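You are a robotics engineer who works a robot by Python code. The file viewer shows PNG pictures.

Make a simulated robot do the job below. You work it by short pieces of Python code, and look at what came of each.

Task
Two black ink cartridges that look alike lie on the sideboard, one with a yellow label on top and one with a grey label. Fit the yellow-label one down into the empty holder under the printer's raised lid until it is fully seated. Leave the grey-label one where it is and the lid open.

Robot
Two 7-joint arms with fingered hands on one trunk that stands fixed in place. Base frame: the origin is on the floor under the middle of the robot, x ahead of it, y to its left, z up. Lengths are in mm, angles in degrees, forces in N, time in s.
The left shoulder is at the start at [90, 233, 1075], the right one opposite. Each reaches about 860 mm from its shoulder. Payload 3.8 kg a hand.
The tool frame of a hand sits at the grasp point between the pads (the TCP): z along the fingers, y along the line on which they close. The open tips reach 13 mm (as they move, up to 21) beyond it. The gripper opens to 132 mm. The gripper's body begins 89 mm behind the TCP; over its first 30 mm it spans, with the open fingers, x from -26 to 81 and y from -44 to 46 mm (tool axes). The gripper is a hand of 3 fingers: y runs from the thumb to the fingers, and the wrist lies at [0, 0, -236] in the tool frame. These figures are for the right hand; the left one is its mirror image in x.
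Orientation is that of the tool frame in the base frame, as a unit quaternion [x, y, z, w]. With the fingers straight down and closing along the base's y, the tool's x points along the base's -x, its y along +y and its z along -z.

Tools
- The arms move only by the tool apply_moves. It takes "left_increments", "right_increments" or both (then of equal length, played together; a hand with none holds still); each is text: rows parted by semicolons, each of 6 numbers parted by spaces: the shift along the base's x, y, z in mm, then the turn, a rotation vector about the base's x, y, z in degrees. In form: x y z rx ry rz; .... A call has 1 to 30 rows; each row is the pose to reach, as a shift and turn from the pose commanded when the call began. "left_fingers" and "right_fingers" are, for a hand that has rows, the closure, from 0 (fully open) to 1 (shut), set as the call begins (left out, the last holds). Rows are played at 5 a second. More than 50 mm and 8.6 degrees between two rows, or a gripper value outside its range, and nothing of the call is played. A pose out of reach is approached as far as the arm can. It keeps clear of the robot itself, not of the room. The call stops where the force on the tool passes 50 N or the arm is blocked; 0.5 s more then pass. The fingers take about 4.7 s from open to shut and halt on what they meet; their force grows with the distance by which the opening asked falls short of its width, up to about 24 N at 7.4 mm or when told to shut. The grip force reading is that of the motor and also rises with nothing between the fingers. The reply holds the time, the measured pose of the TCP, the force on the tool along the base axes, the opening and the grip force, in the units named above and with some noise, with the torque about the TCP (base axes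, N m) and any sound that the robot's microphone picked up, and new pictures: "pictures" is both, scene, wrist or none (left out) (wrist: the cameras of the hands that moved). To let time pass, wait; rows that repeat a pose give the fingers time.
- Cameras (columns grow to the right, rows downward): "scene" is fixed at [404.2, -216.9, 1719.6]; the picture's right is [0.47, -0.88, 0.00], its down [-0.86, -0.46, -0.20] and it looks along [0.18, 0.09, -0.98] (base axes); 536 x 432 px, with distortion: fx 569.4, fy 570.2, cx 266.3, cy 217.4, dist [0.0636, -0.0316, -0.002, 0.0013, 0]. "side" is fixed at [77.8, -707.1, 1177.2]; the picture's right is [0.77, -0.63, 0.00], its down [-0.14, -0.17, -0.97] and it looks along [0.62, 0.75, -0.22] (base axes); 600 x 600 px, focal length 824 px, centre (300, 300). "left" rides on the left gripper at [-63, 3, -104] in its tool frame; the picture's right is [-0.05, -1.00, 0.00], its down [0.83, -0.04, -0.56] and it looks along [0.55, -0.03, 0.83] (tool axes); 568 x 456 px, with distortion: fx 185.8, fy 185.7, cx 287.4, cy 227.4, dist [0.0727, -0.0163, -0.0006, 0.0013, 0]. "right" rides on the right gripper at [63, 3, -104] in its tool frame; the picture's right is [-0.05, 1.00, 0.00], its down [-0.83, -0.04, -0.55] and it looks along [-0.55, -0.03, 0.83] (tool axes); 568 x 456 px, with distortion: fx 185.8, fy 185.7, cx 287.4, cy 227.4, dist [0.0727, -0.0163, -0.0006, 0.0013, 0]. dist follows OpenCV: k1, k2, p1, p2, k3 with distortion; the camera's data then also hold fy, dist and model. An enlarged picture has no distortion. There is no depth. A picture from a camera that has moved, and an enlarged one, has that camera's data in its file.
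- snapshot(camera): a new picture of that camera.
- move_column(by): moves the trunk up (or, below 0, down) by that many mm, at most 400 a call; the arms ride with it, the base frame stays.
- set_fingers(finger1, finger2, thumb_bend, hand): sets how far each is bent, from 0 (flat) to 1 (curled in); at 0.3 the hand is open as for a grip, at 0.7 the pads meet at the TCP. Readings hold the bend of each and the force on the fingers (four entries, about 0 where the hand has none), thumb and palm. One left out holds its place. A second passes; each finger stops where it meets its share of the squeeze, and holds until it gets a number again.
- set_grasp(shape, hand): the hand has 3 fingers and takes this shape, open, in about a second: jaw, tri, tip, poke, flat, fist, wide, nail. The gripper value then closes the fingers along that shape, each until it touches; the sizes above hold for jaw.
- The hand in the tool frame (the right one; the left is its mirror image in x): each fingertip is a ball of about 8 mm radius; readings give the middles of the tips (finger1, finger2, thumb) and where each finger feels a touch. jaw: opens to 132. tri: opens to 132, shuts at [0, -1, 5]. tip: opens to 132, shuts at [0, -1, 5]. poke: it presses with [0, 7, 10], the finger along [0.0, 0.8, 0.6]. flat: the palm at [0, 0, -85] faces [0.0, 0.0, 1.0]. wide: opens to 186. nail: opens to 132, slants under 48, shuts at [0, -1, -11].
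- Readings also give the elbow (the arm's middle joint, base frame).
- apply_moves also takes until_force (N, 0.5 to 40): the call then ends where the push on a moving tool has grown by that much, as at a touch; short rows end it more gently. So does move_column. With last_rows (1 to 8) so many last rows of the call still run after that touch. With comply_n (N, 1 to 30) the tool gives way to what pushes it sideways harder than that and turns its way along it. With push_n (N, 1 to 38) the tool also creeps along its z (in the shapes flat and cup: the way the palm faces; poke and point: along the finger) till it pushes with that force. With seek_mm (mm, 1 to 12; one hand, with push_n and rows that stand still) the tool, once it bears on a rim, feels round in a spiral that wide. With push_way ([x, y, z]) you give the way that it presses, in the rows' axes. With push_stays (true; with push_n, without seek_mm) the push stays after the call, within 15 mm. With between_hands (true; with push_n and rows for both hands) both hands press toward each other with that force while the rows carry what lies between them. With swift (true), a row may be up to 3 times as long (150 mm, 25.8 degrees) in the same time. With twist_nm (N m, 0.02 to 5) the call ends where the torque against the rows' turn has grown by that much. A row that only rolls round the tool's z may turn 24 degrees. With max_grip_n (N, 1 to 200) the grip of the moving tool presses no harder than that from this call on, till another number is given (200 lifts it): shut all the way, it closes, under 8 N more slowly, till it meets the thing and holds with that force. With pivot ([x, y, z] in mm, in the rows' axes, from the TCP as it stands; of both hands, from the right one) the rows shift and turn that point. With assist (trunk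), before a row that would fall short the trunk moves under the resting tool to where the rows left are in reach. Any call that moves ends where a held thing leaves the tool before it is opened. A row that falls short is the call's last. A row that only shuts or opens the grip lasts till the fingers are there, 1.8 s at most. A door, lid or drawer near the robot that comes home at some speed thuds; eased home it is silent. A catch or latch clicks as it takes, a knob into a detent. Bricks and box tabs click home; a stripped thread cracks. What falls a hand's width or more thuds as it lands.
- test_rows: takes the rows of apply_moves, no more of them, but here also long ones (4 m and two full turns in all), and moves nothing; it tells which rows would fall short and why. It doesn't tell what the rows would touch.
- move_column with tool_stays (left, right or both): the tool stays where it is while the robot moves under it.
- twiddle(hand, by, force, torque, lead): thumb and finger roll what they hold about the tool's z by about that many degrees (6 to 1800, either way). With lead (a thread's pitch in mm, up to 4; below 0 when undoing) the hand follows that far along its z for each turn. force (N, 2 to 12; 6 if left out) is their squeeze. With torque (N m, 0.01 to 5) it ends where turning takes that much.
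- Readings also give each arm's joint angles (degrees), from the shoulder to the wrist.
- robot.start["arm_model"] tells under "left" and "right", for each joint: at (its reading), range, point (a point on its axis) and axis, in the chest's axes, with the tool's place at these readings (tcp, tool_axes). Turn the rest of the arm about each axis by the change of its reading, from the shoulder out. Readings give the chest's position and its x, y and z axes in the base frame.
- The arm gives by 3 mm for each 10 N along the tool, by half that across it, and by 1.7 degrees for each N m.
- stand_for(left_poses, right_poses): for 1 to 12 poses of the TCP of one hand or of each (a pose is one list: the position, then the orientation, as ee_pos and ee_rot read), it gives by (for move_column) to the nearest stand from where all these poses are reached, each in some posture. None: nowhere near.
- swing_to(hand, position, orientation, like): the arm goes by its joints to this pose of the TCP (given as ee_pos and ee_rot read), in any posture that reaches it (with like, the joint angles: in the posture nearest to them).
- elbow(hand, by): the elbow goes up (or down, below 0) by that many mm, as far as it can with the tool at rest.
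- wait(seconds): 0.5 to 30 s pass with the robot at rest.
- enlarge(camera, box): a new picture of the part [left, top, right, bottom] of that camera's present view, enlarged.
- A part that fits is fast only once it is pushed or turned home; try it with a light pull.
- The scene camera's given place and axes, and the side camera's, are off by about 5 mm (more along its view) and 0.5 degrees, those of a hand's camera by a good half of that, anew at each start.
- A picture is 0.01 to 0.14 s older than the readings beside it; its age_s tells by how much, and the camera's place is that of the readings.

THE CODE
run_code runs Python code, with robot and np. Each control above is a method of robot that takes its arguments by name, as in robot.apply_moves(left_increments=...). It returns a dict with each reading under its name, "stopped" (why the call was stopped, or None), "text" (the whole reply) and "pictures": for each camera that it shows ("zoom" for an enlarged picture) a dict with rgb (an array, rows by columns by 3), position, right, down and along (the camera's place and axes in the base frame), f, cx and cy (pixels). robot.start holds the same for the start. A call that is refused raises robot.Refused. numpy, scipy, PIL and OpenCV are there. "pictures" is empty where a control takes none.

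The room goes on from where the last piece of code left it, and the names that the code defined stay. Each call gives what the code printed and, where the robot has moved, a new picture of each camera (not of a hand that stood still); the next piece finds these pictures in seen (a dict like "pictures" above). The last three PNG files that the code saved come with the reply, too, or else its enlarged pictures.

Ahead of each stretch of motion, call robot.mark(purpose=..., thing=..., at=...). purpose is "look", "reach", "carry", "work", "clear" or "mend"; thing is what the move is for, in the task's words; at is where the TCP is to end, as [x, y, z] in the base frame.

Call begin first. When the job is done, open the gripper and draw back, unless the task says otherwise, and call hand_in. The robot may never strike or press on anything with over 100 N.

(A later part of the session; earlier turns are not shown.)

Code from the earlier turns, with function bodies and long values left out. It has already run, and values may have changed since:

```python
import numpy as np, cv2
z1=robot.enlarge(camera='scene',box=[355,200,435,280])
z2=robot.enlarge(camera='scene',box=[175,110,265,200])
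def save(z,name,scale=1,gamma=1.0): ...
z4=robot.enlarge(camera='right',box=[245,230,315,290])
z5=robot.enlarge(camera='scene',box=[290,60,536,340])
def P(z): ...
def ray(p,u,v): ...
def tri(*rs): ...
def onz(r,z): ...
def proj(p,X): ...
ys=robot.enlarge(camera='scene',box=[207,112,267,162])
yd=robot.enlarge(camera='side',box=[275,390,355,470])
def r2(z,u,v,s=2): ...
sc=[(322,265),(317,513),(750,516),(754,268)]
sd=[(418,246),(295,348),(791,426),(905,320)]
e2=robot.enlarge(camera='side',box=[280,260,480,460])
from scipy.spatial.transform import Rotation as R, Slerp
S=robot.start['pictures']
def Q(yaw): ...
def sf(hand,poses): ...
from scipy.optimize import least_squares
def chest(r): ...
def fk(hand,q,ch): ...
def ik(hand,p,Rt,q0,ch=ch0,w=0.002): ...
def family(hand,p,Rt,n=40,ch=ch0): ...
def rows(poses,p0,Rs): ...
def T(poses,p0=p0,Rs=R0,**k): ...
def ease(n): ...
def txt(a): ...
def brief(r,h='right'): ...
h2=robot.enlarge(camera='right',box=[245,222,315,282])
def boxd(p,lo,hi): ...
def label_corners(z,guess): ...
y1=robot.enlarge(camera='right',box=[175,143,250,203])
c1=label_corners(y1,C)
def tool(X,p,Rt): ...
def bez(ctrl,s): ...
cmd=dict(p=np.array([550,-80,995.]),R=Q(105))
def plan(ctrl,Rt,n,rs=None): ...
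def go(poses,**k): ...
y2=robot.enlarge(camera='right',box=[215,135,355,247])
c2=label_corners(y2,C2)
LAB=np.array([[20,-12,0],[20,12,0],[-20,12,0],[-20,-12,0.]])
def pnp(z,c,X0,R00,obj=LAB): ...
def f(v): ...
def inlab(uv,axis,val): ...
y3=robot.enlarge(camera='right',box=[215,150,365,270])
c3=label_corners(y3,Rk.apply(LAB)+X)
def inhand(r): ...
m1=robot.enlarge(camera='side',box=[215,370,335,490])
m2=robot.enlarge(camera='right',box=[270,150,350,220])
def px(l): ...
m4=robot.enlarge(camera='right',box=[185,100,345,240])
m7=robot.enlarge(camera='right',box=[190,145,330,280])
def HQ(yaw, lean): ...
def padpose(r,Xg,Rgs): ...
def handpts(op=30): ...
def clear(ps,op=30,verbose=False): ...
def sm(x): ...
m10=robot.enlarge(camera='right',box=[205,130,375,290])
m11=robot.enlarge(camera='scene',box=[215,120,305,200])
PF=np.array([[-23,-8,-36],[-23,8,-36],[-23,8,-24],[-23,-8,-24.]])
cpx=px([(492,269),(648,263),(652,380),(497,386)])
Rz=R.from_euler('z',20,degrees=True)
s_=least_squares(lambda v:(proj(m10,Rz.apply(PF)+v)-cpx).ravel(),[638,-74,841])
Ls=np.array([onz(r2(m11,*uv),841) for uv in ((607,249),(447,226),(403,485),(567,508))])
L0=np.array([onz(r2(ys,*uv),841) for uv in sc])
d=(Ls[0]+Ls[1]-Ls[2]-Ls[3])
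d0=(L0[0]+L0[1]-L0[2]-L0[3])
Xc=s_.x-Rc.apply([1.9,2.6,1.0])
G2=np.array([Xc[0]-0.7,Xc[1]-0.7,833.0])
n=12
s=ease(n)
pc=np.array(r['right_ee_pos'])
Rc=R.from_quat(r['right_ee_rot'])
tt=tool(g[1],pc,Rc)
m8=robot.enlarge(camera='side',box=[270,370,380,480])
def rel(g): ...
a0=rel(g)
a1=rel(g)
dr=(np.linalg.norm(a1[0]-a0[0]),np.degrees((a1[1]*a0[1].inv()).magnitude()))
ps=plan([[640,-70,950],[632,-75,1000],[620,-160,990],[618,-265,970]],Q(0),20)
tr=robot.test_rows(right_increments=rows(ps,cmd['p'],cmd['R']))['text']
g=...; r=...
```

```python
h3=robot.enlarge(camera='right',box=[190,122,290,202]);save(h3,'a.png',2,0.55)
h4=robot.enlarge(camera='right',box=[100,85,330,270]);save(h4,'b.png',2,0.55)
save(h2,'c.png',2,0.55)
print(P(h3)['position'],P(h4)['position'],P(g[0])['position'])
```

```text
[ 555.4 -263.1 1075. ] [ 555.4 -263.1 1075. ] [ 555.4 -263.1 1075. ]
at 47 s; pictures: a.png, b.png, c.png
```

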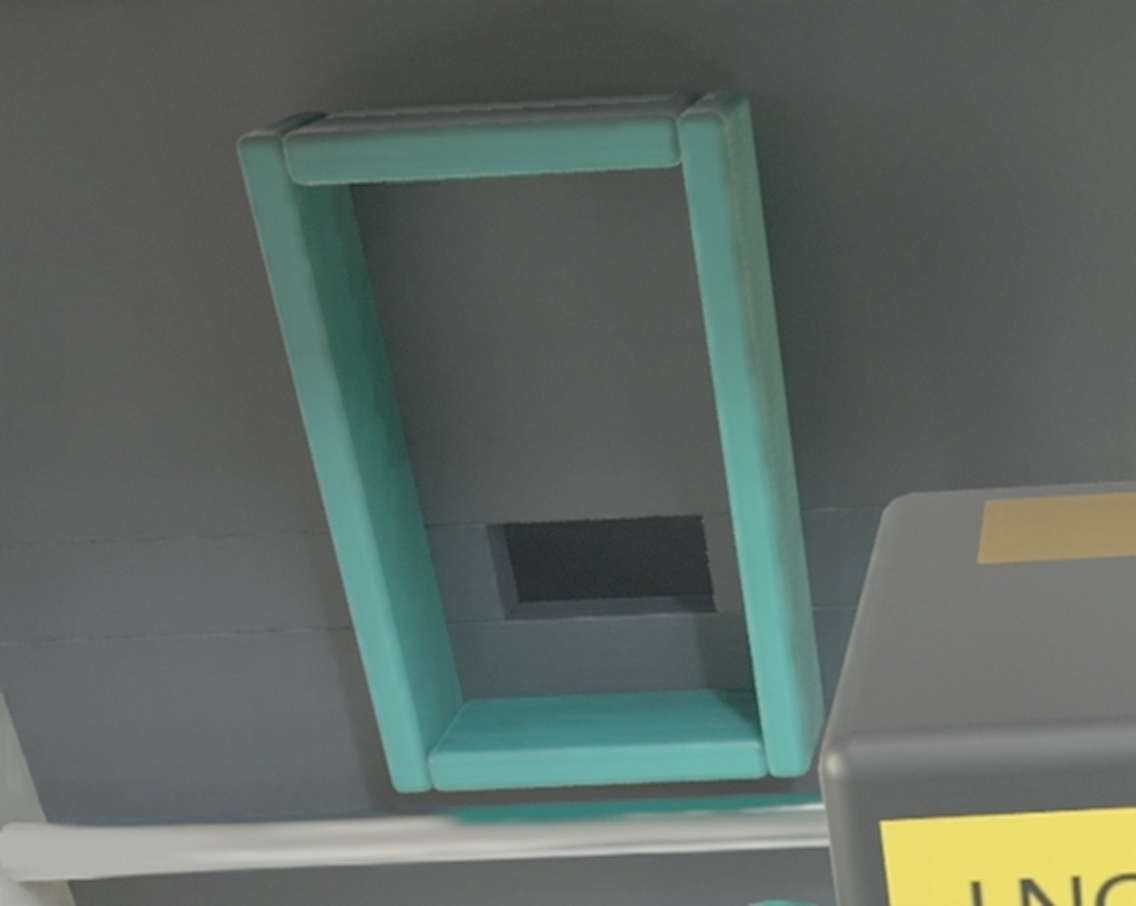

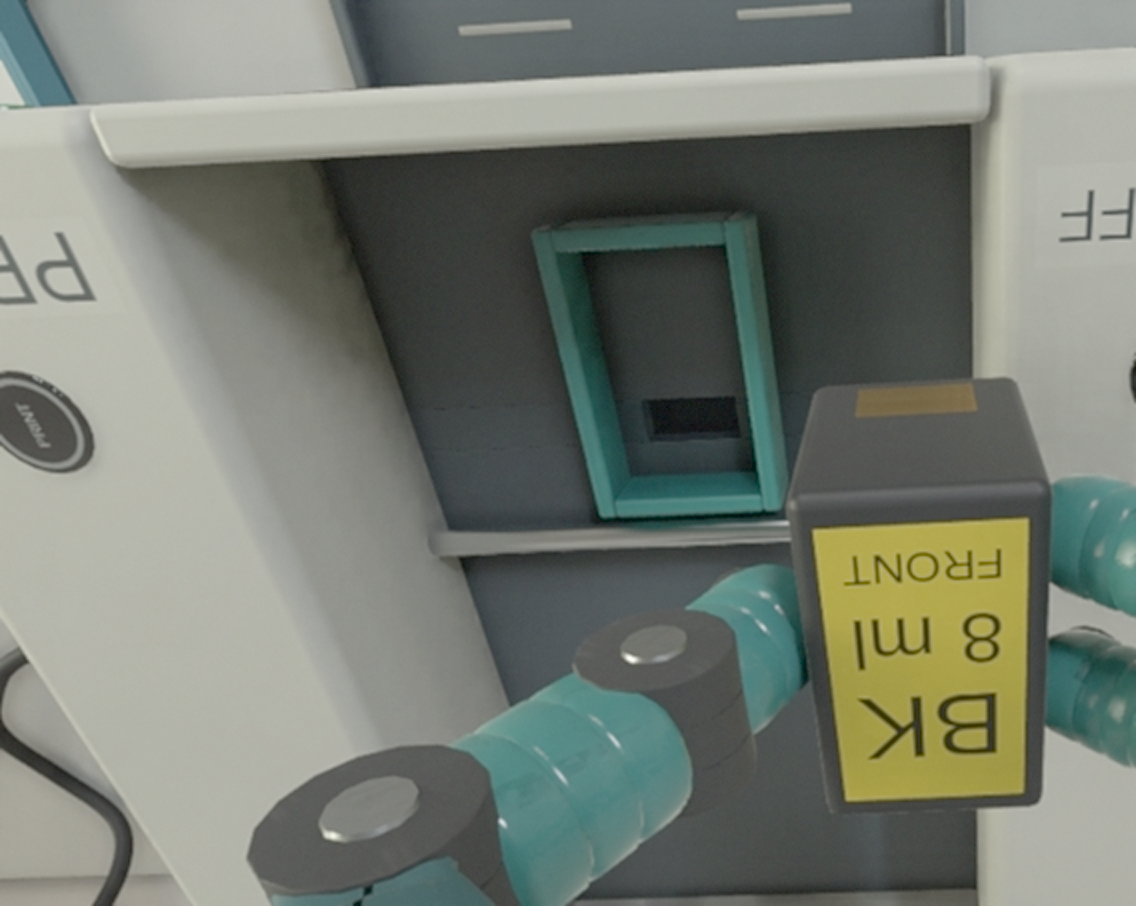

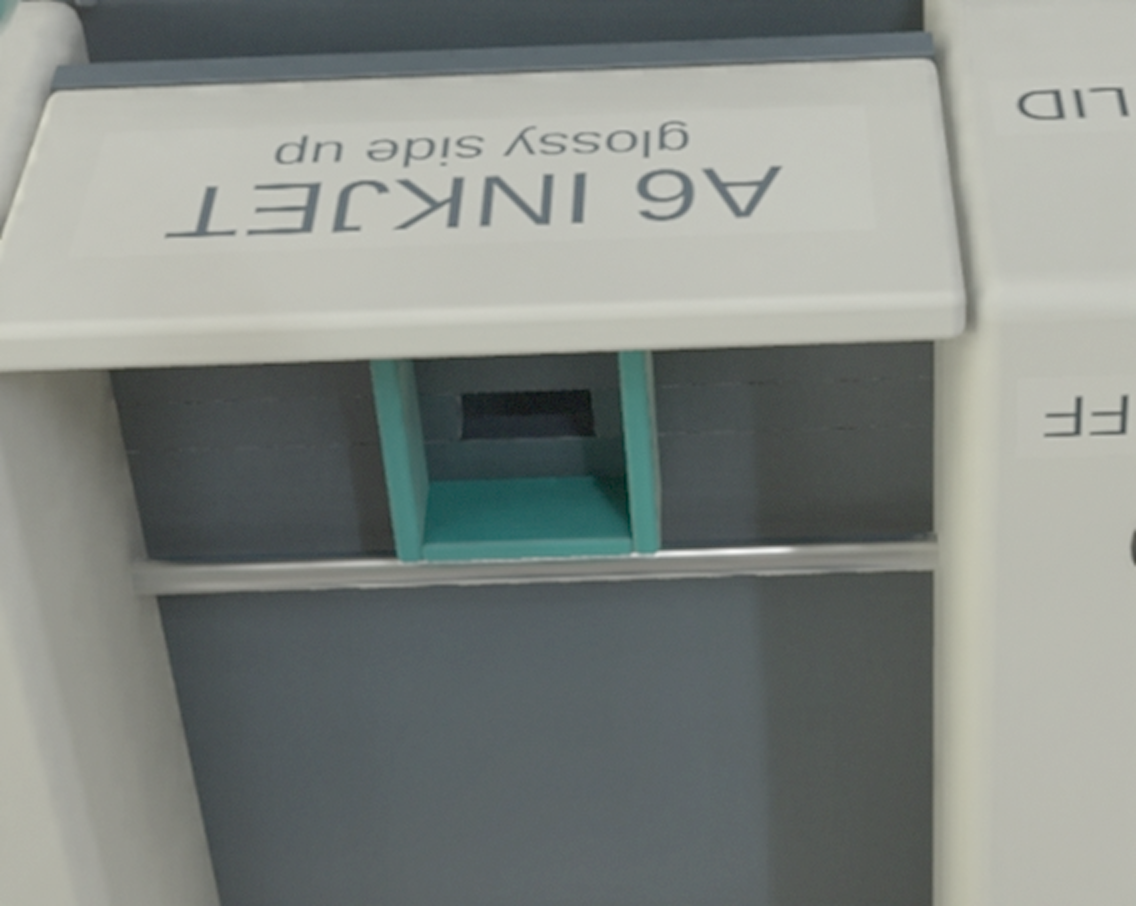

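```python
for nm,a,b,c in (('rear joint R',(432,790),(423,561),(467,526)),('rear joint L',(768,777),(634,553),(658,520)),('foot R',(463,700),(428,482),(470,454)),('slot RR',(505,620),(463,439),(502,417)),('slot RL',(716,611),(595,435),(621,413)),('slot FR',(484,524),(460,394),(500,376)),('slot FL',(703,515),(591,390),(618,372))):
    print(nm,tri(r2(h3,*a),r2(h2,*b)),tri(r2(h3,*a),r2(z4,*c))[0])
for zt in (868,871):
    I=np.array([onz(r2(h3,*uv),zt) for uv in ((293,186),(682,166),(763,742),(425,755))])
    O=np.array([onz(r2(h3,*uv),zt) for uv in ((236,138),(724,111),(808,776),(393,793))])
    print(zt,I,I.mean(0),O,O.mean(0),sep='\n')
print('front wall',tri(r2(h4,988,123),r2(h2,965,335)))
for uv in ((115,168),(988,123),(90,105)): print(onz(r2(h4,*uv),912))
```

```text
rear joint R (array([ 638.4, -334.9,  872.2]), [0.3970592725001324, 0.3970592725000617]) [ 638.2 -335.2  873.6]
rear joint L (array([ 639.1, -301.1,  871.3]), [0.33714457128714115, 0.33714457128701686]) [ 638.2 -301.2  874. ]
foot R (array([ 634.6, -334.7,  857.6]), [0.26286937837966584, 0.26286937837956087]) [ 634.3 -335.   859.2]
slot RR (array([ 626.4, -328.5,  856.9]), [0.5268764121520799, 0.5268764121521933]) [ 626.  -328.7  858.9]
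slot RL (array([ 626.7, -306.8,  856.5]), [0.26397707406107823, 0.26397707406121435]) [ 626.2 -307.1  858.9]
slot FR (array([ 616.1, -328.1,  857.9]), [0.7041387609734325, 0.7041387609732515]) [ 616.  -328.4  859.3]
slot FL (array([ 616.7, -306.6,  857.1]), [0.15113444849742724, 0.15113444849741525]) [ 616.4 -306.9  858.8]
868
[[ 583.3 -336.3  868. ]
 [ 583.3 -301.8  868. ]
 [ 636.8 -302.   868. ]
 [ 636.5 -336.7  868. ]]
[ 610.  -319.2  868. ]
[[ 579.2 -340.3  868. ]
 [ 579.2 -297.4  868. ]
 [ 640.7 -297.9  868. ]
 [ 640.4 -340.9  868. ]]
[ 609.9 -319.1  868. ]
871
[[ 582.8 -335.3  871. ]
 [ 582.9 -301.2  871. ]
 [ 635.6 -301.5  871. ]
 [ 635.3 -335.6  871. ]]
[ 609.2 -318.4  871. ]
[[ 578.9 -339.2  871. ]
 [ 578.9 -296.9  871. ]
 [ 639.4 -297.4  871. ]
 [ 639.2 -339.8  871. ]]
[ 609.1 -318.3  871. ]
front wall (array([ 563. , -251.9,  912.9]), [0.30235582800838, 0.3023558280084126])
[ 562.4 -384.7  912. ]
[ 563.1 -252.1  912. ]
[ 554.3 -384.2  912. ]
at 47 s; pictures: none, as the robot has not moved
```

```python
HC=np.array([609.2,-318.3,857.])
bot=g[1]+g[2].apply([0,0,-40]);dxy=HC-bot;print(dxy)
Tg=cmd['p']+[dxy[0],dxy[1],-60]
robot.mark(purpose='carry',thing='yellow-label cartridge',at=(cmd['p']+dxy).round(0).tolist())
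r=go(plan([Tg+[1,3,56],Tg+[0,0,35],Tg],Q(-0.3),11))
g=inhand(r);print('bottom',g[1]+g[2].apply([0,0,-40]))
h5=robot.enlarge(camera='right',box=[215,125,365,245]);save(h5,'a.png',2,0.5)
```

```text
[ -7.9 -54.  -80.6]
t 49.2 stopped None
  ee_pos [611.4, -318.5, 910.5]
  ee_rot [0.002, 1.0, 0.0, 0.001]
  ft_force [0.0, 1.6, -0.3]
  wrist_torque [0.0, 0.02, 0.01]
  grip_width 26.3
  gripper_force 7.1
  finger forces [3.2, 2.8, 0.1, 0.1, 6.0, 0.0]
  fingertips [[11.7, 20.7, 5.3], [-12.4, 20.5, 5.0], [0.4, -22.4, 3.3]]
  joint angles [110.1, 69.8, -68.6, 73.5, -85.0, 96.8, 119.9]
  elbow [342.1, -438.7, 1109.2]
  chest [43.4, -0.3, 1063.2]
cartridge top [ 610.2 -316.5  917.6] euler [-0.3  1.  -0.2] err 0.26 in tool [ 1.2  2.  -7.1] [-0.3  1.1  0. ]
bottom [ 609.5 -316.7  877.6]
at 49 s; pictures: scene, right, side, a.png
```

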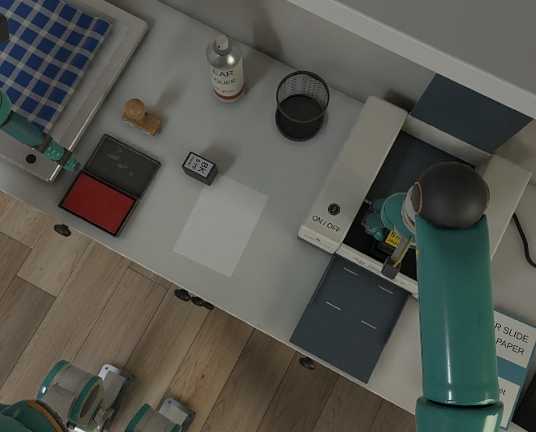

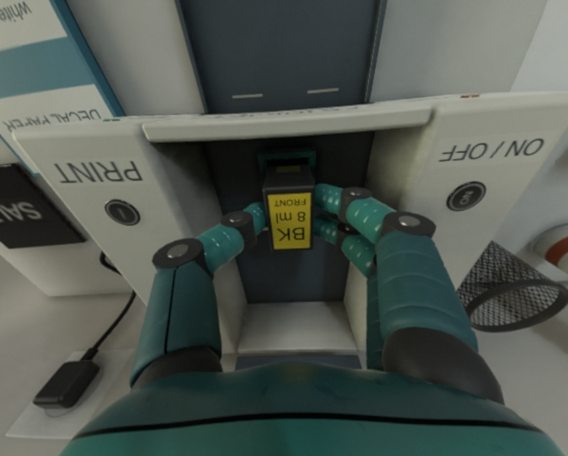

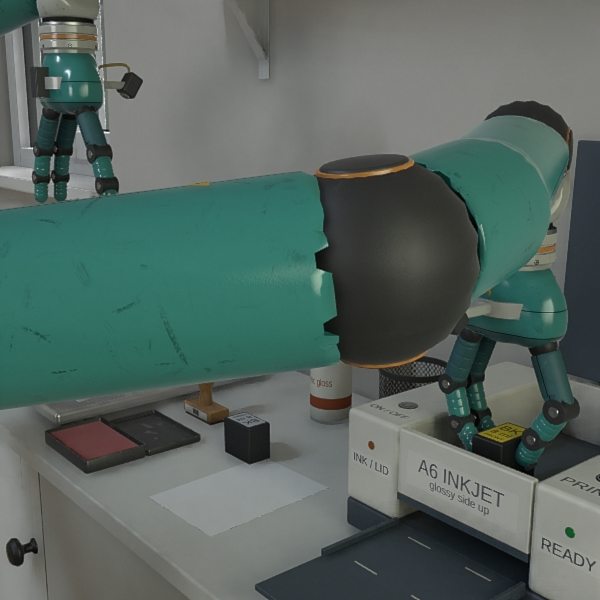

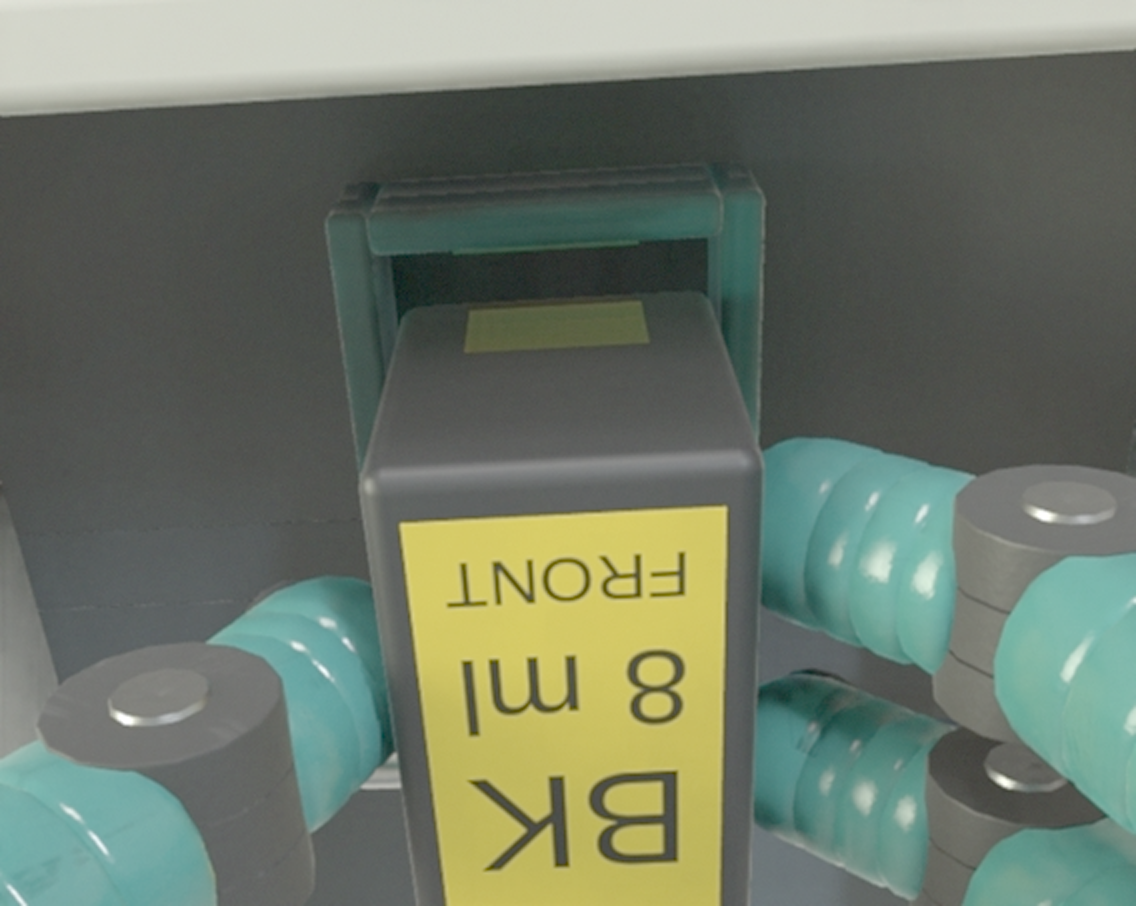

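```python
I=np.array([onz(r2(h5,*uv),871) for uv in ((371,256),(722,237),(327,218),(765,198))]);print(I)
hc=np.array([I[:2,0].mean()+26.2,I[:,1].mean()]);bot=g[1]+g[2].apply([0,0,-40]);dd=np.r_[hc-bot[:2],0];print(hc,dd)
if np.linalg.norm(dd)<4:
    robot.mark(purpose='carry',thing='yellow-label cartridge',at=(cmd['p']+dd+[0,0,-21]).round(0).tolist())
    p=cmd['p'].copy()
    r=go([(p+dd*k+[0,0,-d_],cmd['R']) for k,d_ in ((0.7,1),(1,3),(1,6),(1,9),(1,12),(1,15),(1,17.5),(1,19.5),(1,21),(1,22),(1,23))],until_force=3)
    print(r['text'].splitlines()[-2:])
    g=inhand(r);print('bottom',g[1]+g[2].apply([0,0,-40]))
    h6=robot.enlarge(camera='right',box=[215,135,365,255]);save(h6,'a.png',2,0.5)
```

```text
[[ 582.5 -334.5  871. ]
 [ 582.6 -300.1  871. ]
 [ 578.7 -338.3  871. ]
 [ 579.3 -296.   871. ]]
[ 608.8 -317.2] [-0.7 -0.5  0. ]
t 51.6 stopped stopped in row 9 (right hand): the force on the tool changed by as much as was asked; the commanded pose now lies on the row's line, as far along as the tool got
  ee_pos [608.8, -318.7, 891.9]
  ee_rot [0.002, 1.0, 0.0, 0.001]
  ft_force [0.7, -0.2, 1.3]
  wrist_torque [0.03, 0.02, 0.03]
  grip_width 25.6
  gripper_force 7.0
  finger forces [2.9, 3.5, 0.1, 0.0, 6.7, 0.1]
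  fingertips [[11.8, 20.4, 6.0], [-12.4, 20.5, 5.0], [0.4, -22.4, 3.3]]
  joint angles [108.2, 69.9, -68.8, 74.4, -85.5, 94.9, 120.2]
  elbow [339.5, -440.4, 1098.6]
  chest [43.3, -0.3, 1063.2]
['chest axes: [[0.8844, 0.0, -0.4667], [0.0, 1.0, 0.0], [0.4667, 0.0, 0.8844]]', "stopped in row 9 (right hand): the force on the tool changed by as much as was asked; the commanded pose now lies on the row's line, as far along as the tool got"]
cartridge top [ 610.9 -317.5  899.9] euler [ 0.3  0.1 -0.5] err 0.1 in tool [-2.1  1.2 -8. ] [ 0.3  0.2 -0.3]
bottom [ 610.8 -317.2  859.9]
at 52 s; pictures: scene, right, side, a.png
```

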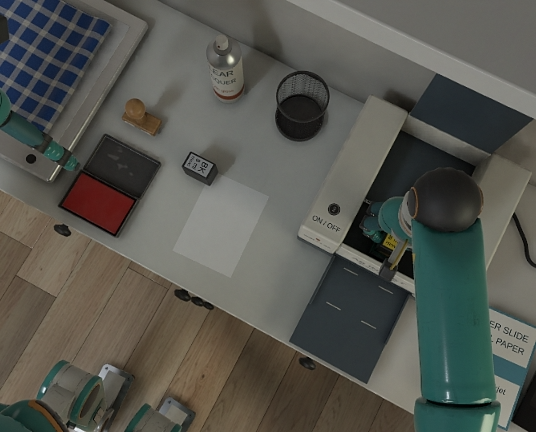

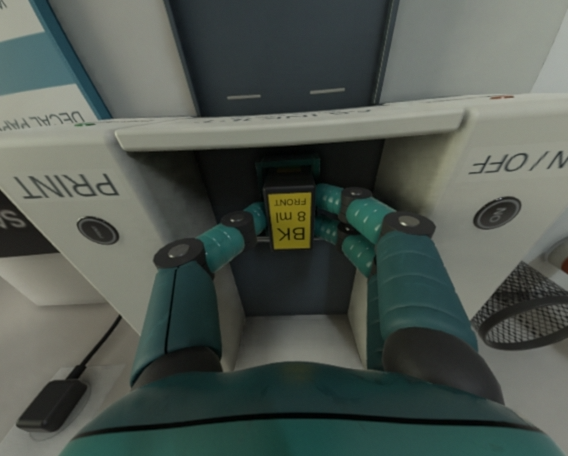

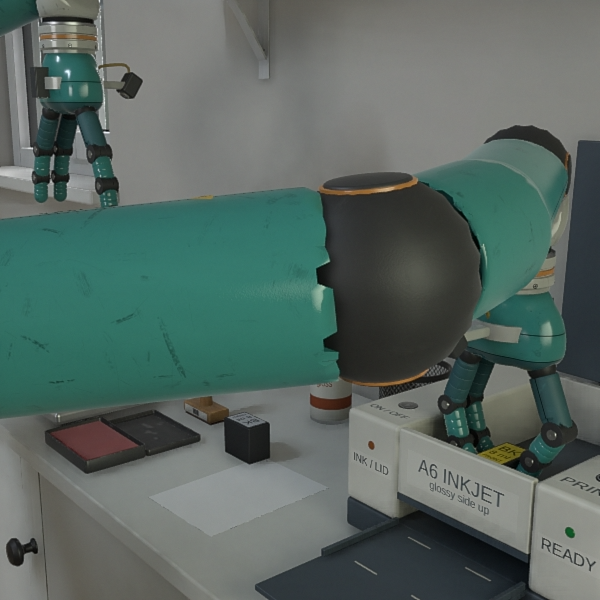

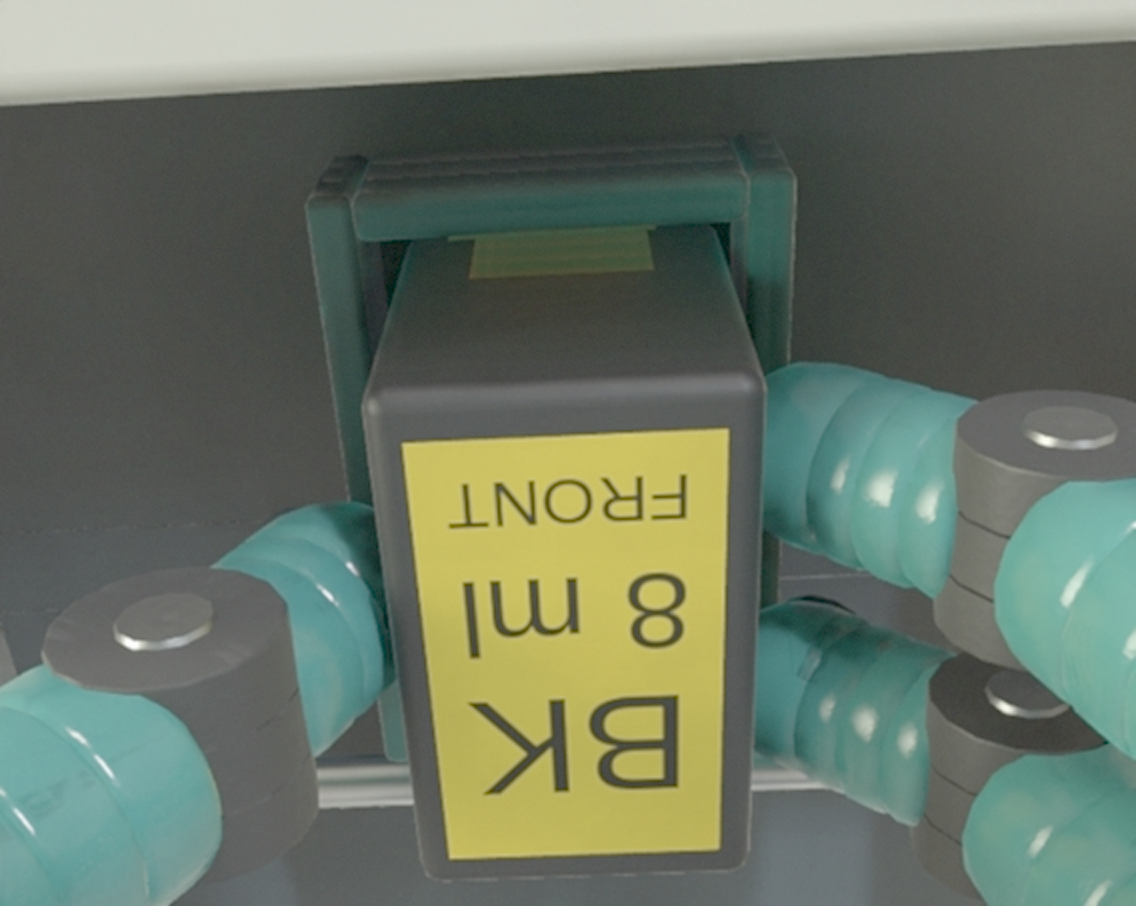

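```python
for zt in (870,872,874):
    a,b=[onz(r2(h6,*uv),zt-0.7) for uv in ((305,207),(797,181))];a3,b3=[onz(r2(h3,*uv),zt-0.7) for uv in ((236,145),(726,120))]
    print(zt,np.linalg.norm(a-b),(a+b)/2,np.linalg.norm(a3-b3),(a3+b3)/2)
robot.mark(purpose='work',thing='yellow-label cartridge',at=(cmd['p']+[0,0,-4]).round(0).tolist())
p=cmd['p'].copy()
r=go([(p+[0,0,-d_],cmd['R']) for d_ in (1,2,3,4,5)],until_force=12)
print([l for l in r['text'].splitlines() if not l.startswith('left')][-8:])
g=inhand(r);print('bottom',g[1]+g[2].apply([0,0,-40]))
h7=robot.enlarge(camera='right',box=[215,135,365,265]);save(h7,'a.png',2,0.5)
```

```text
870 43.173265507529116 [ 581.4 -317.7  869.3] 42.81002725039437 [ 579.7 -318.6  869.3]
872 42.49868323397397 [ 580.9 -317.7  871.3] 42.39378974674445 [ 579.4 -318.   871.3]
874 41.82410096041876 [ 580.4 -317.7  873.3] 41.977552243094536 [ 579.2 -317.5  873.3]
t 52.9 stopped None
  ee_pos [609.3, -320.0, 891.9]
  ee_rot [0.003, 1.0, 0.0, 0.002]
  ft_force [1.6, -0.7, 6.7]
  wrist_torque [0.02, -0.02, 0.02]
  grip_width 26.0
  gripper_force 6.9
  finger forces [3.3, 4.0, 0.0, 0.1, 7.7, 0.0]
  fingertips [[11.8, 20.4, 6.0], [-12.4, 20.5, 5.0], [0.4, -22.4, 3.3]]
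  joint angles [108.0, 70.0, -68.8, 74.8, -85.6, 94.6, 120.3]
  elbow [338.9, -443.0, 1101.2]
  chest [42.9, -0.1, 1063.3]
['right_fingertips: [[11.8, 20.4, 6.0], [-12.4, 20.5, 5.0], [0.4, -22.4, 3.3]]', 'right_touch: [[12.5, 14.9, 5.9], [-12.2, 14.9, 4.7], [-0.8, -14.7, 4.4]]', 'right_joint angles: [108.0, 70.0, -68.8, 74.8, -85.6, 94.6, 120.3]', 'right_elbow: [338.9, -443.0, 1101.2]', "right joints allow a turn about the tool's z of: [50.0, -290.0]", 'trunk travel left (down, up): [-364.0, 117.0]', 'chest position: [42.9, -0.1, 1063.3]', 'chest axes: [[0.8846, -0.0001, -0.4663], [0.0, 1.0, -0.0002], [0.4663, 0.0002, 0.8846]]']
cartridge top [ 609.5 -317.1  898.9] euler [ 0.4  0.1 -0.4] err 0.11 in tool [-0.2  2.9 -7. ] [ 0.4  0.3 -0.1]
bottom [ 609.4 -316.8  858.9]
at 53 s; pictures: scene, side, a.png
```

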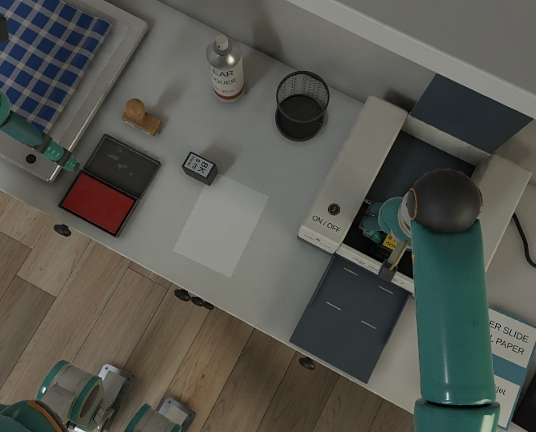

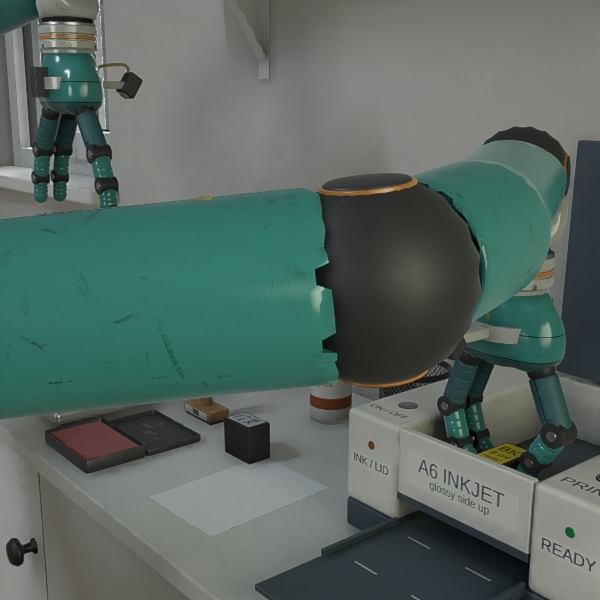

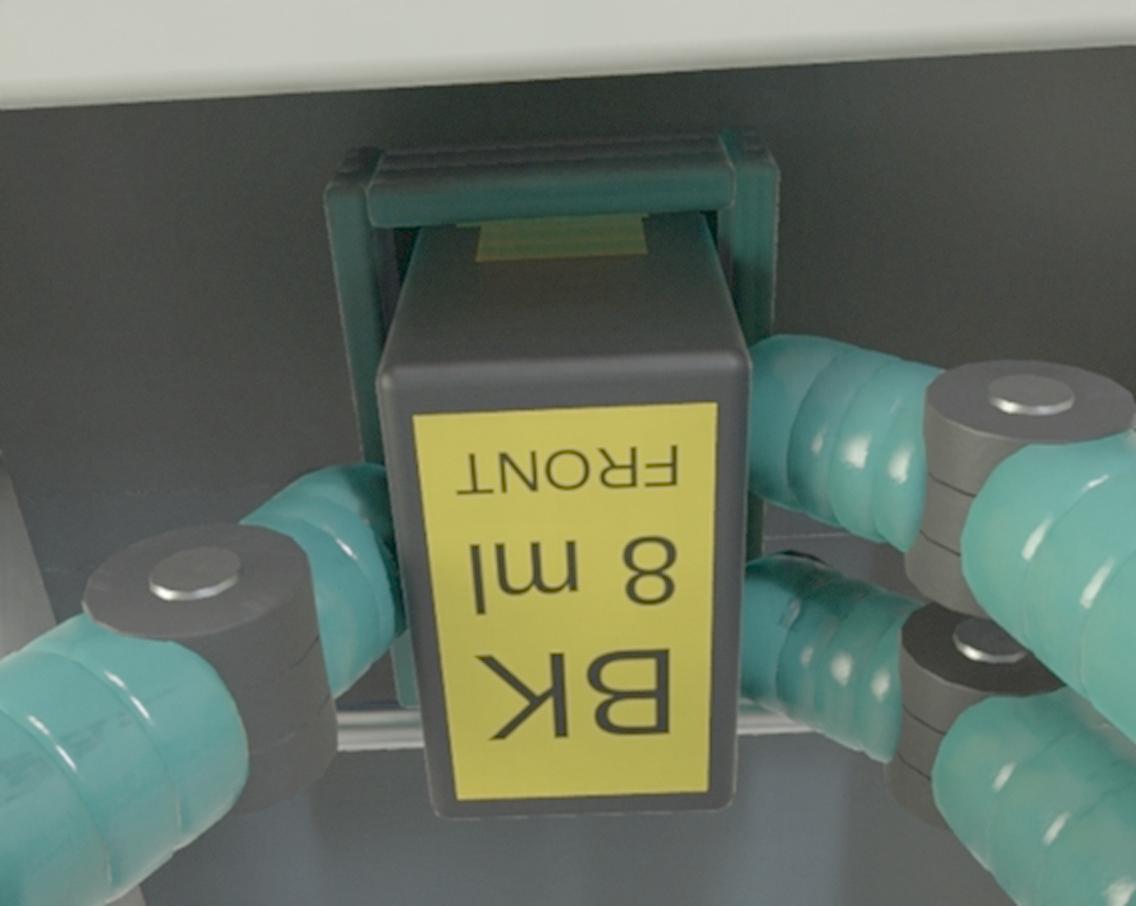

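```python
robot.mark(purpose='work',thing='yellow-label cartridge',at=[609,-320,890])
p=cmd['p'].copy()
r=go([(p+[0,0,-d_],cmd['R']) for d_ in (1.5,3,4,5)],until_force=8)
print([l for l in r['text'].splitlines() if not l.startswith('left')][-8:])
g=inhand(r);print('bottom',g[1]+g[2].apply([0,0,-40]))
h8=robot.enlarge(camera='right',box=[215,135,365,265]);save(h8,'a.png',2,0.5)
h9=robot.enlarge(camera='right',box=[250,145,326,195]);save(h9,'b.png',2,0.45)
s9=robot.enlarge(camera='side',box=[340,380,600,600]);save(s9,'c.png',1.5,0.7)
```

```text
t 54.2 stopped None
  ee_pos [610.0, -319.3, 889.9]
  ee_rot [0.002, 1.0, 0.001, 0.003]
  ft_force [-0.3, -1.0, 11.1]
  wrist_torque [0.09, -0.03, -0.02]
  grip_width 26.6
  gripper_force 7.1
  finger forces [4.0, 7.3, 0.0, 0.0, 8.8, 0.0]
  fingertips [[12.8, 21.6, 4.7], [-12.3, 19.9, 3.6], [0.4, -22.4, 3.3]]
  joint angles [107.6, 70.0, -68.7, 74.9, -85.7, 94.1, 120.3]
  elbow [338.5, -445.3, 1097.8]
  chest [41.9, 0.7, 1061.5]
['right_fingertips: [[12.8, 21.6, 4.7], [-12.3, 19.9, 3.6], [0.4, -22.4, 3.3]]', 'right_touch: [[11.3, 15.8, 8.0], [-11.7, 15.6, 8.0], [-0.5, -16.2, 4.3]]', 'right_joint angles: [107.6, 70.0, -68.7, 74.9, -85.7, 94.1, 120.3]', 'right_elbow: [338.5, -445.3, 1097.8]', "right joints allow a turn about the tool's z of: [50.0, -290.0]", 'trunk travel left (down, up): [-364.0, 117.0]', 'chest position: [41.9, 0.7, 1061.5]', 'chest axes: [[0.8848, -0.0001, -0.4659], [0.0, 1.0, -0.0003], [0.4659, 0.0003, 0.8848]]']
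cartridge top [ 610.3 -317.2  898.6] euler [ 0.1  0.1 -0.7] err 0.36 in tool [-0.4  2.1 -8.7] [-0.   0.5 -0.5]
bottom [ 610.2 -317.2  858.6]
at 54 s; pictures: scene, side, a.png, b.png, c.png
```

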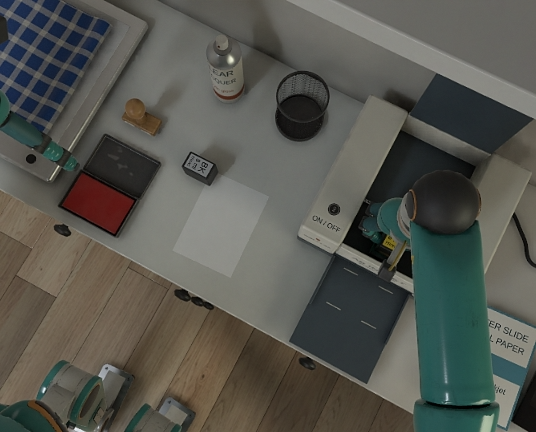

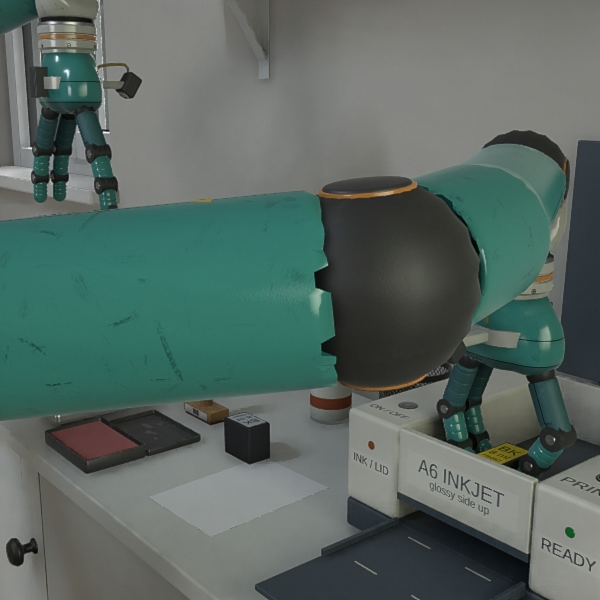

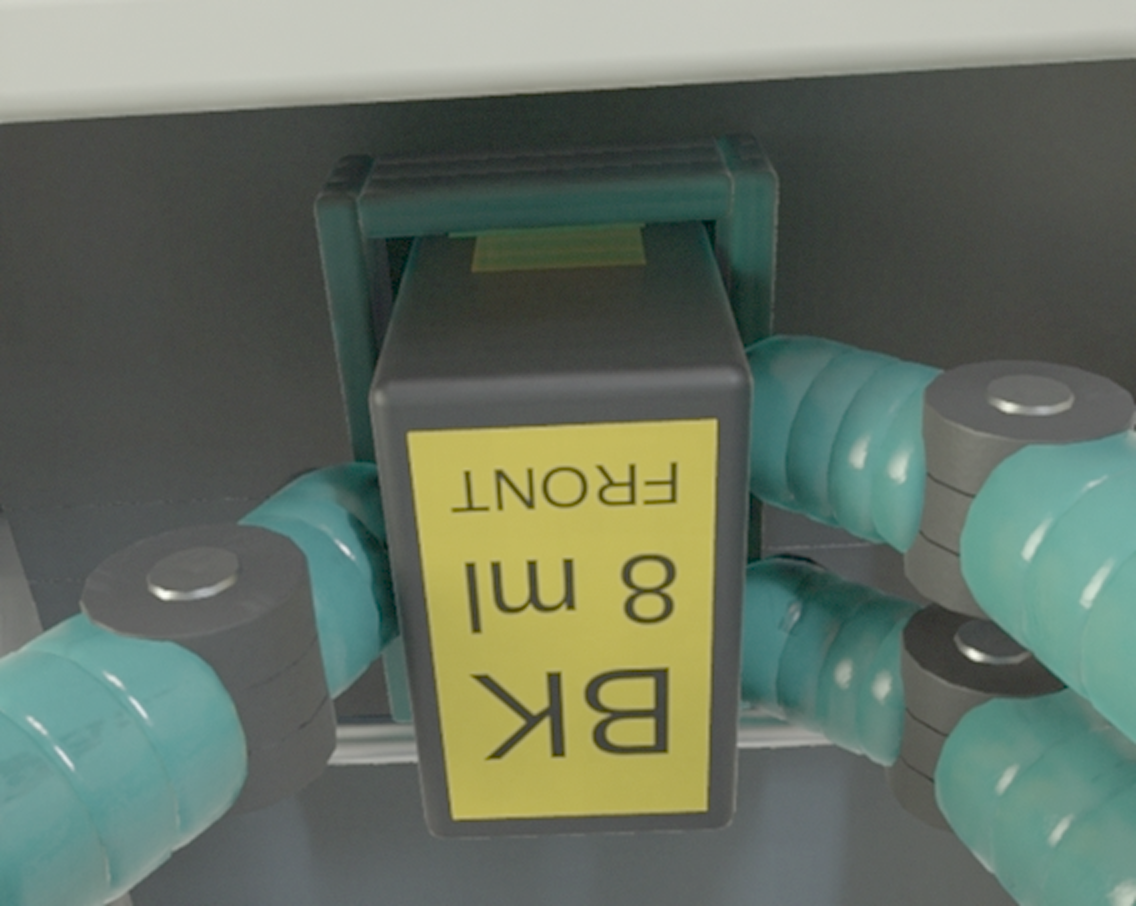

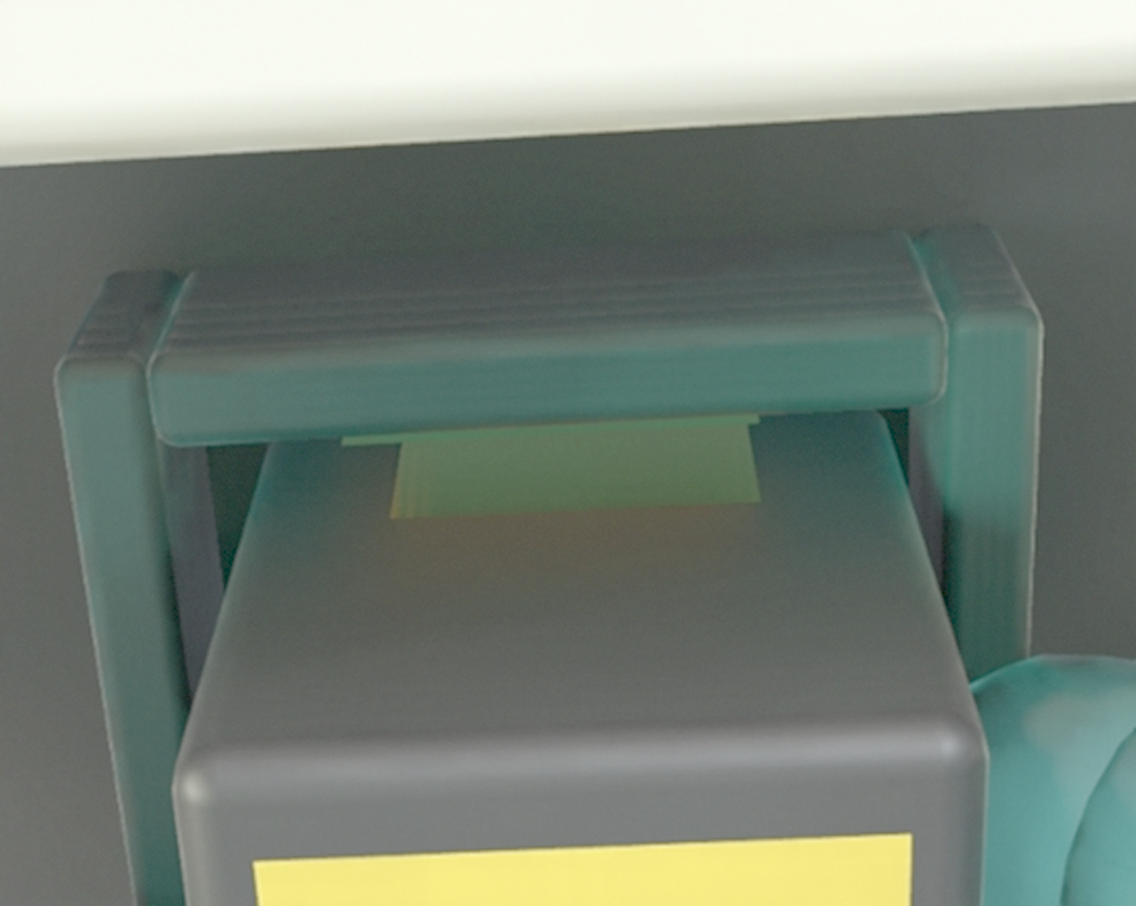

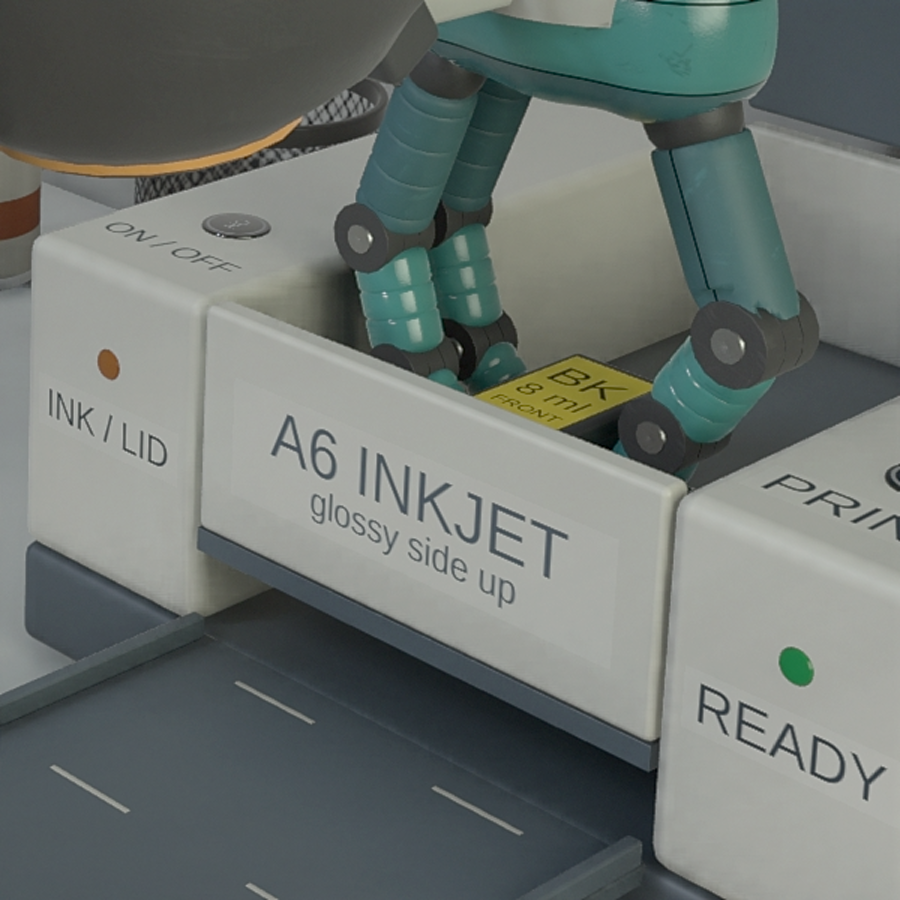

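```python
def full(z):
    d=dict(S['right']);d.update({k:P(z)[k] for k in('position','right','down','along')});return d
rs=[ray(full(y1),262.5,114),ray(full(y2),399,107),ray(full(m2),331.5,90),ray(full(m4),347,23),ray(full(m7),337.5,120.5),ray(full(h3),404,131),r2(m10,184,97)]
tb,e=tri(*rs);print('sheet corner on the top',tb,np.round(e,1))
fl=np.mean([tri(r2(h3,*a),r2(h2,*b),r2(z4,*c))[0][2] for a,b,c in (((463,700),(428,482),(470,454)),((505,620),(463,439),(502,417)),((716,611),(595,435),(621,413)),((484,524),(460,394),(500,376)),((703,515),(591,390),(618,372)))])
print('floor',fl,'floor over sideboard',fl-tb[2],'cartridge raised by',891.9-833.4,'/',g[1][2]-839.8)
# holder front wall: height of the rim over the floor
a=tri(r2(h3,432,790),r2(h2,423,561),r2(z4,467,526))[0];print('rim',a[2]-fl)
```

```text
sheet corner on the top [ 595.1 -118.6  801.8] [1.6 1.2 0.8 2.7 1.  3.  3.1]
floor 858.2406885572543 floor over sideboard 56.4563201499908 cartridge raised by 58.5 / 58.774772910005595
rim 14.715604598964319
at 54 s; pictures: none, as the robot has not moved
```

```python
obs=[]
def O(name,z,cam,view,uv,s=2,w=1.0):
    p=P(z);o,d=ray(p,(uv[0]+.5)/s-.5,(uv[1]+.5)/s-.5);M=np.array([p['right'],p['down'],p['along']])
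    obs.append((name,cam,view,np.array(p['position'],float),R.from_matrix(M).as_matrix(),np.linalg.solve(M.T,d),w))
for i in range(4):
    O(f'L{i}',ys,'scene',None,sc[i]);O(f'L{i}',yd,'side',None,sd[i])
    for z,c,v in ((y1,c1,'y1'),(y2,c2,'y2'),(y3,c3,'y3')): O(f'L{i}',z,'right',v,c[i],1)
for i,(a,b,c,d) in enumerate(zip([(238,264),(200,325),(94,270),(130,210)],[(514,519),(337,572),(125,468),(304,423)],[(623,513),(802,614),(640,850),(476,772)],[(693,628),(843,698),(704,873),(559,812)])):
    O(f'G{i}',z2,'scene',None,a,1,0.7);O(f'G{i}',m1,'side',None,b);O(f'G{i}',m4,'right','m4',c);O(f'G{i}',m7,'right','m7',d)
for nm,a,b,c,d in (('jR',(432,790),(423,561),(467,526),(709,305)),('jL',(768,777),(634,553),(658,520),(488,192)),('sRR',(505,620),(463,439),(502,417),(603,379)),('sRL',(716,611),(595,435),(621,413),(466,306)),('sFR',(484,524),(460,394),(500,376),(576,436)),('sFL',(703,515),(591,390),(618,372),(437,367))):
    O(nm,h3,'right','h3',a);O(nm,h2,'right','h2',b);O(nm,z4,'right','z4',c);O(nm,z1,'scene',None,d)
O('sheet',m10,'right','m10',(184,97));O('sheet',m1,'side',None,(1138,1180));O('sheet',z2,'scene',None,(505,417),1,0.7)
for z,v,uv in ((y1,'y1',(262.5,114)),(y2,'y2',(399,107)),(m4,'m4',(347,23)),(m7,'m7',(337.5,120.5)),(h3,'h3',(404,131))): O('sheet',full(z),'right',v,uv,1,0.12)
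O('on',h3,'right','h3',proj(h3,ray(full(h3),342,162.5)[0]+100*ray(full(h3),342,162.5)[1])[0],1,0.2);O('on',z5,'scene',None,(446,461),2,0.4);O('on',e2,'side',None,(770,866),2,0.5)
O('on',full(h6),'right','h6',(495.5,213.5),1,0.12)
for nm,a,b,c in (('fR',(283,137),(367,215),(351,202)),('fL',(678,116),(721,197),(749,178))):
    O(nm,h3,'right','h3',a,2,0.4);O(nm,h5,'right','h5',b,2,0.3);O(nm,h6,'right','h6',c,2,0.3)
c6=label_corners(h6,LAB+[610.9,-317.5,899.9])
s10=robot.enlarge(camera='side',box=[470,425,540,485]);save(s10,'a.png',2,0.6)
names=sorted({o[0] for o in obs});views=sorted({o[2] for o in obs if o[2]});cams=['scene','side','right']
X0={n:tri(*[(o[3],(lambda d:d/np.linalg.norm(d))(o[4].T@o[5])) for o in obs if o[0]==n])[0] for n in names}
def unpack(v):
    k=3*len(names);return dict(zip(names,v[:k].reshape(-1,3))),dict(zip(cams,v[k:k+18].reshape(-1,6))),dict(zip(views,v[k+18:].reshape(-1,6)))
def campt(Xw,cam,view,pos,M,Cb,Vb):
    b=Cb[cam]+(Vb[view] if view else 0);q=(Xw-pos)@M.T-b[:3];return q+np.cross(np.radians(b[3:]),q)
def res(v):
    Xs,Cb,Vb=unpack(v);out=[]
    for n,cam,view,pos,M,d,w in obs:
        q=campt(Xs[n],cam,view,pos,M,Cb,Vb);out.append((q/np.linalg.norm(q)-d/np.linalg.norm(d))*w/(0.0007 if cam=='right' else 0.00025))
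    for c in cams: out.append(Cb[c]/(np.array([3,3,4,.3,.3,.3]) if c=='right' else np.array([5,5,8,.5,.5,.5])))
    for w_ in views: out.append(Vb[w_]/np.array([.6,.6,.6,.08,.08,.08]))
    return np.concatenate(out)
sol=least_squares(res,np.r_[np.concatenate([X0[n] for n in names]),np.zeros(18+6*len(views))],method='lm')
Xs,Cb,Vb=unpack(sol.x);print('rms',np.sqrt(np.mean(sol.fun**2)))
with np.printoptions(precision=2):
    for n in names: print(n,Xs[n])
    print(Cb)
    ll=np.mean([np.linalg.norm(Xs[a+'1']-Xs[a+'2'])+np.linalg.norm(Xs[a+'0']-Xs[a+'3']) for a in 'LG'])/2;lw=np.mean([np.linalg.norm(Xs[a+'1']-Xs[a+'0'])+np.linalg.norm(Xs[a+'2']-Xs[a+'3']) for a in 'LG'])/2
    print('label',ll,lw)
def corr(z,cam,view=None):
    p=dict(P(z));M=R.from_matrix(np.array([p['right'],p['down'],p['along']])).as_matrix();b=Cb[cam]+(Vb[view] if view else 0)
    p['position']=p['position']+M.T@b[:3];M2=R.from_rotvec(np.radians(b[3:])).as_matrix()@M;p['right'],p['down'],p['along']=M2;return p
LAB2=LAB*[ll/40,lw/24,1]
Xh,Rh,e=pnp(corr(h6,'right','h6'),c6,np.array([610,-317,899.]),R.identity(),LAB2);print('in holder',Xh,Rh.as_euler('xyz',degrees=True),e)
flz=np.mean([Xs[n][2] for n in names if n[0]=='s' and n!='sheet'])
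print('label over holder floor',Xh[2]-flz,'label over sideboard',np.mean([Xs[a+str(i)][2] for a in 'LG' for i in range(4)])-Xs['sheet'][2])
```

```text
rms 0.42721323504721903
G0 [593.09 -20.74 842.49]
G1 [569.12 -20.47 842.1 ]
G2 [568.99  19.25 842.39]
G3 [593.15  19.44 841.9 ]
L0 [656.68  -6.42 841.37]
L1 [635.31 -17.59 841.4 ]
L2 [653.83 -53.1  841.2 ]
L3 [675.23 -41.99 841.14]
fL [ 578.41 -303.5   877.17]
fR [ 578.13 -336.6   878.33]
jL [ 637.4  -303.87  877.28]
jR [ 637.25 -337.58  877.33]
on [ 599.47 -223.06  918.26]
sFL [ 615.7  -309.62  862.3 ]
sFR [ 615.52 -331.1   862.74]
sRL [ 625.43 -309.68  862.26]
sRR [ 625.06 -331.13  862.71]
sheet [ 597.34 -119.21  799.44]
{'scene': array([-0.03,  1.58, -0.33,  0.29,  0.01, -0.17]), 'side': array([-1.64,  1.74,  7.69, -0.11, -0.2 , -0.08]), 'right': array([-2.39,  0.82, -1.98,  0.11,  0.1 ,  0.2 ])}
label 40.01885827314275 24.09133560041234
in holder [ 610.  -319.8  901.6] [-0.3 -0.2 -0.5] 0.36939184918020374
label over holder floor 39.141971083550516 label over sideboard 42.31135282537866
at 54 s; pictures: a.png
```

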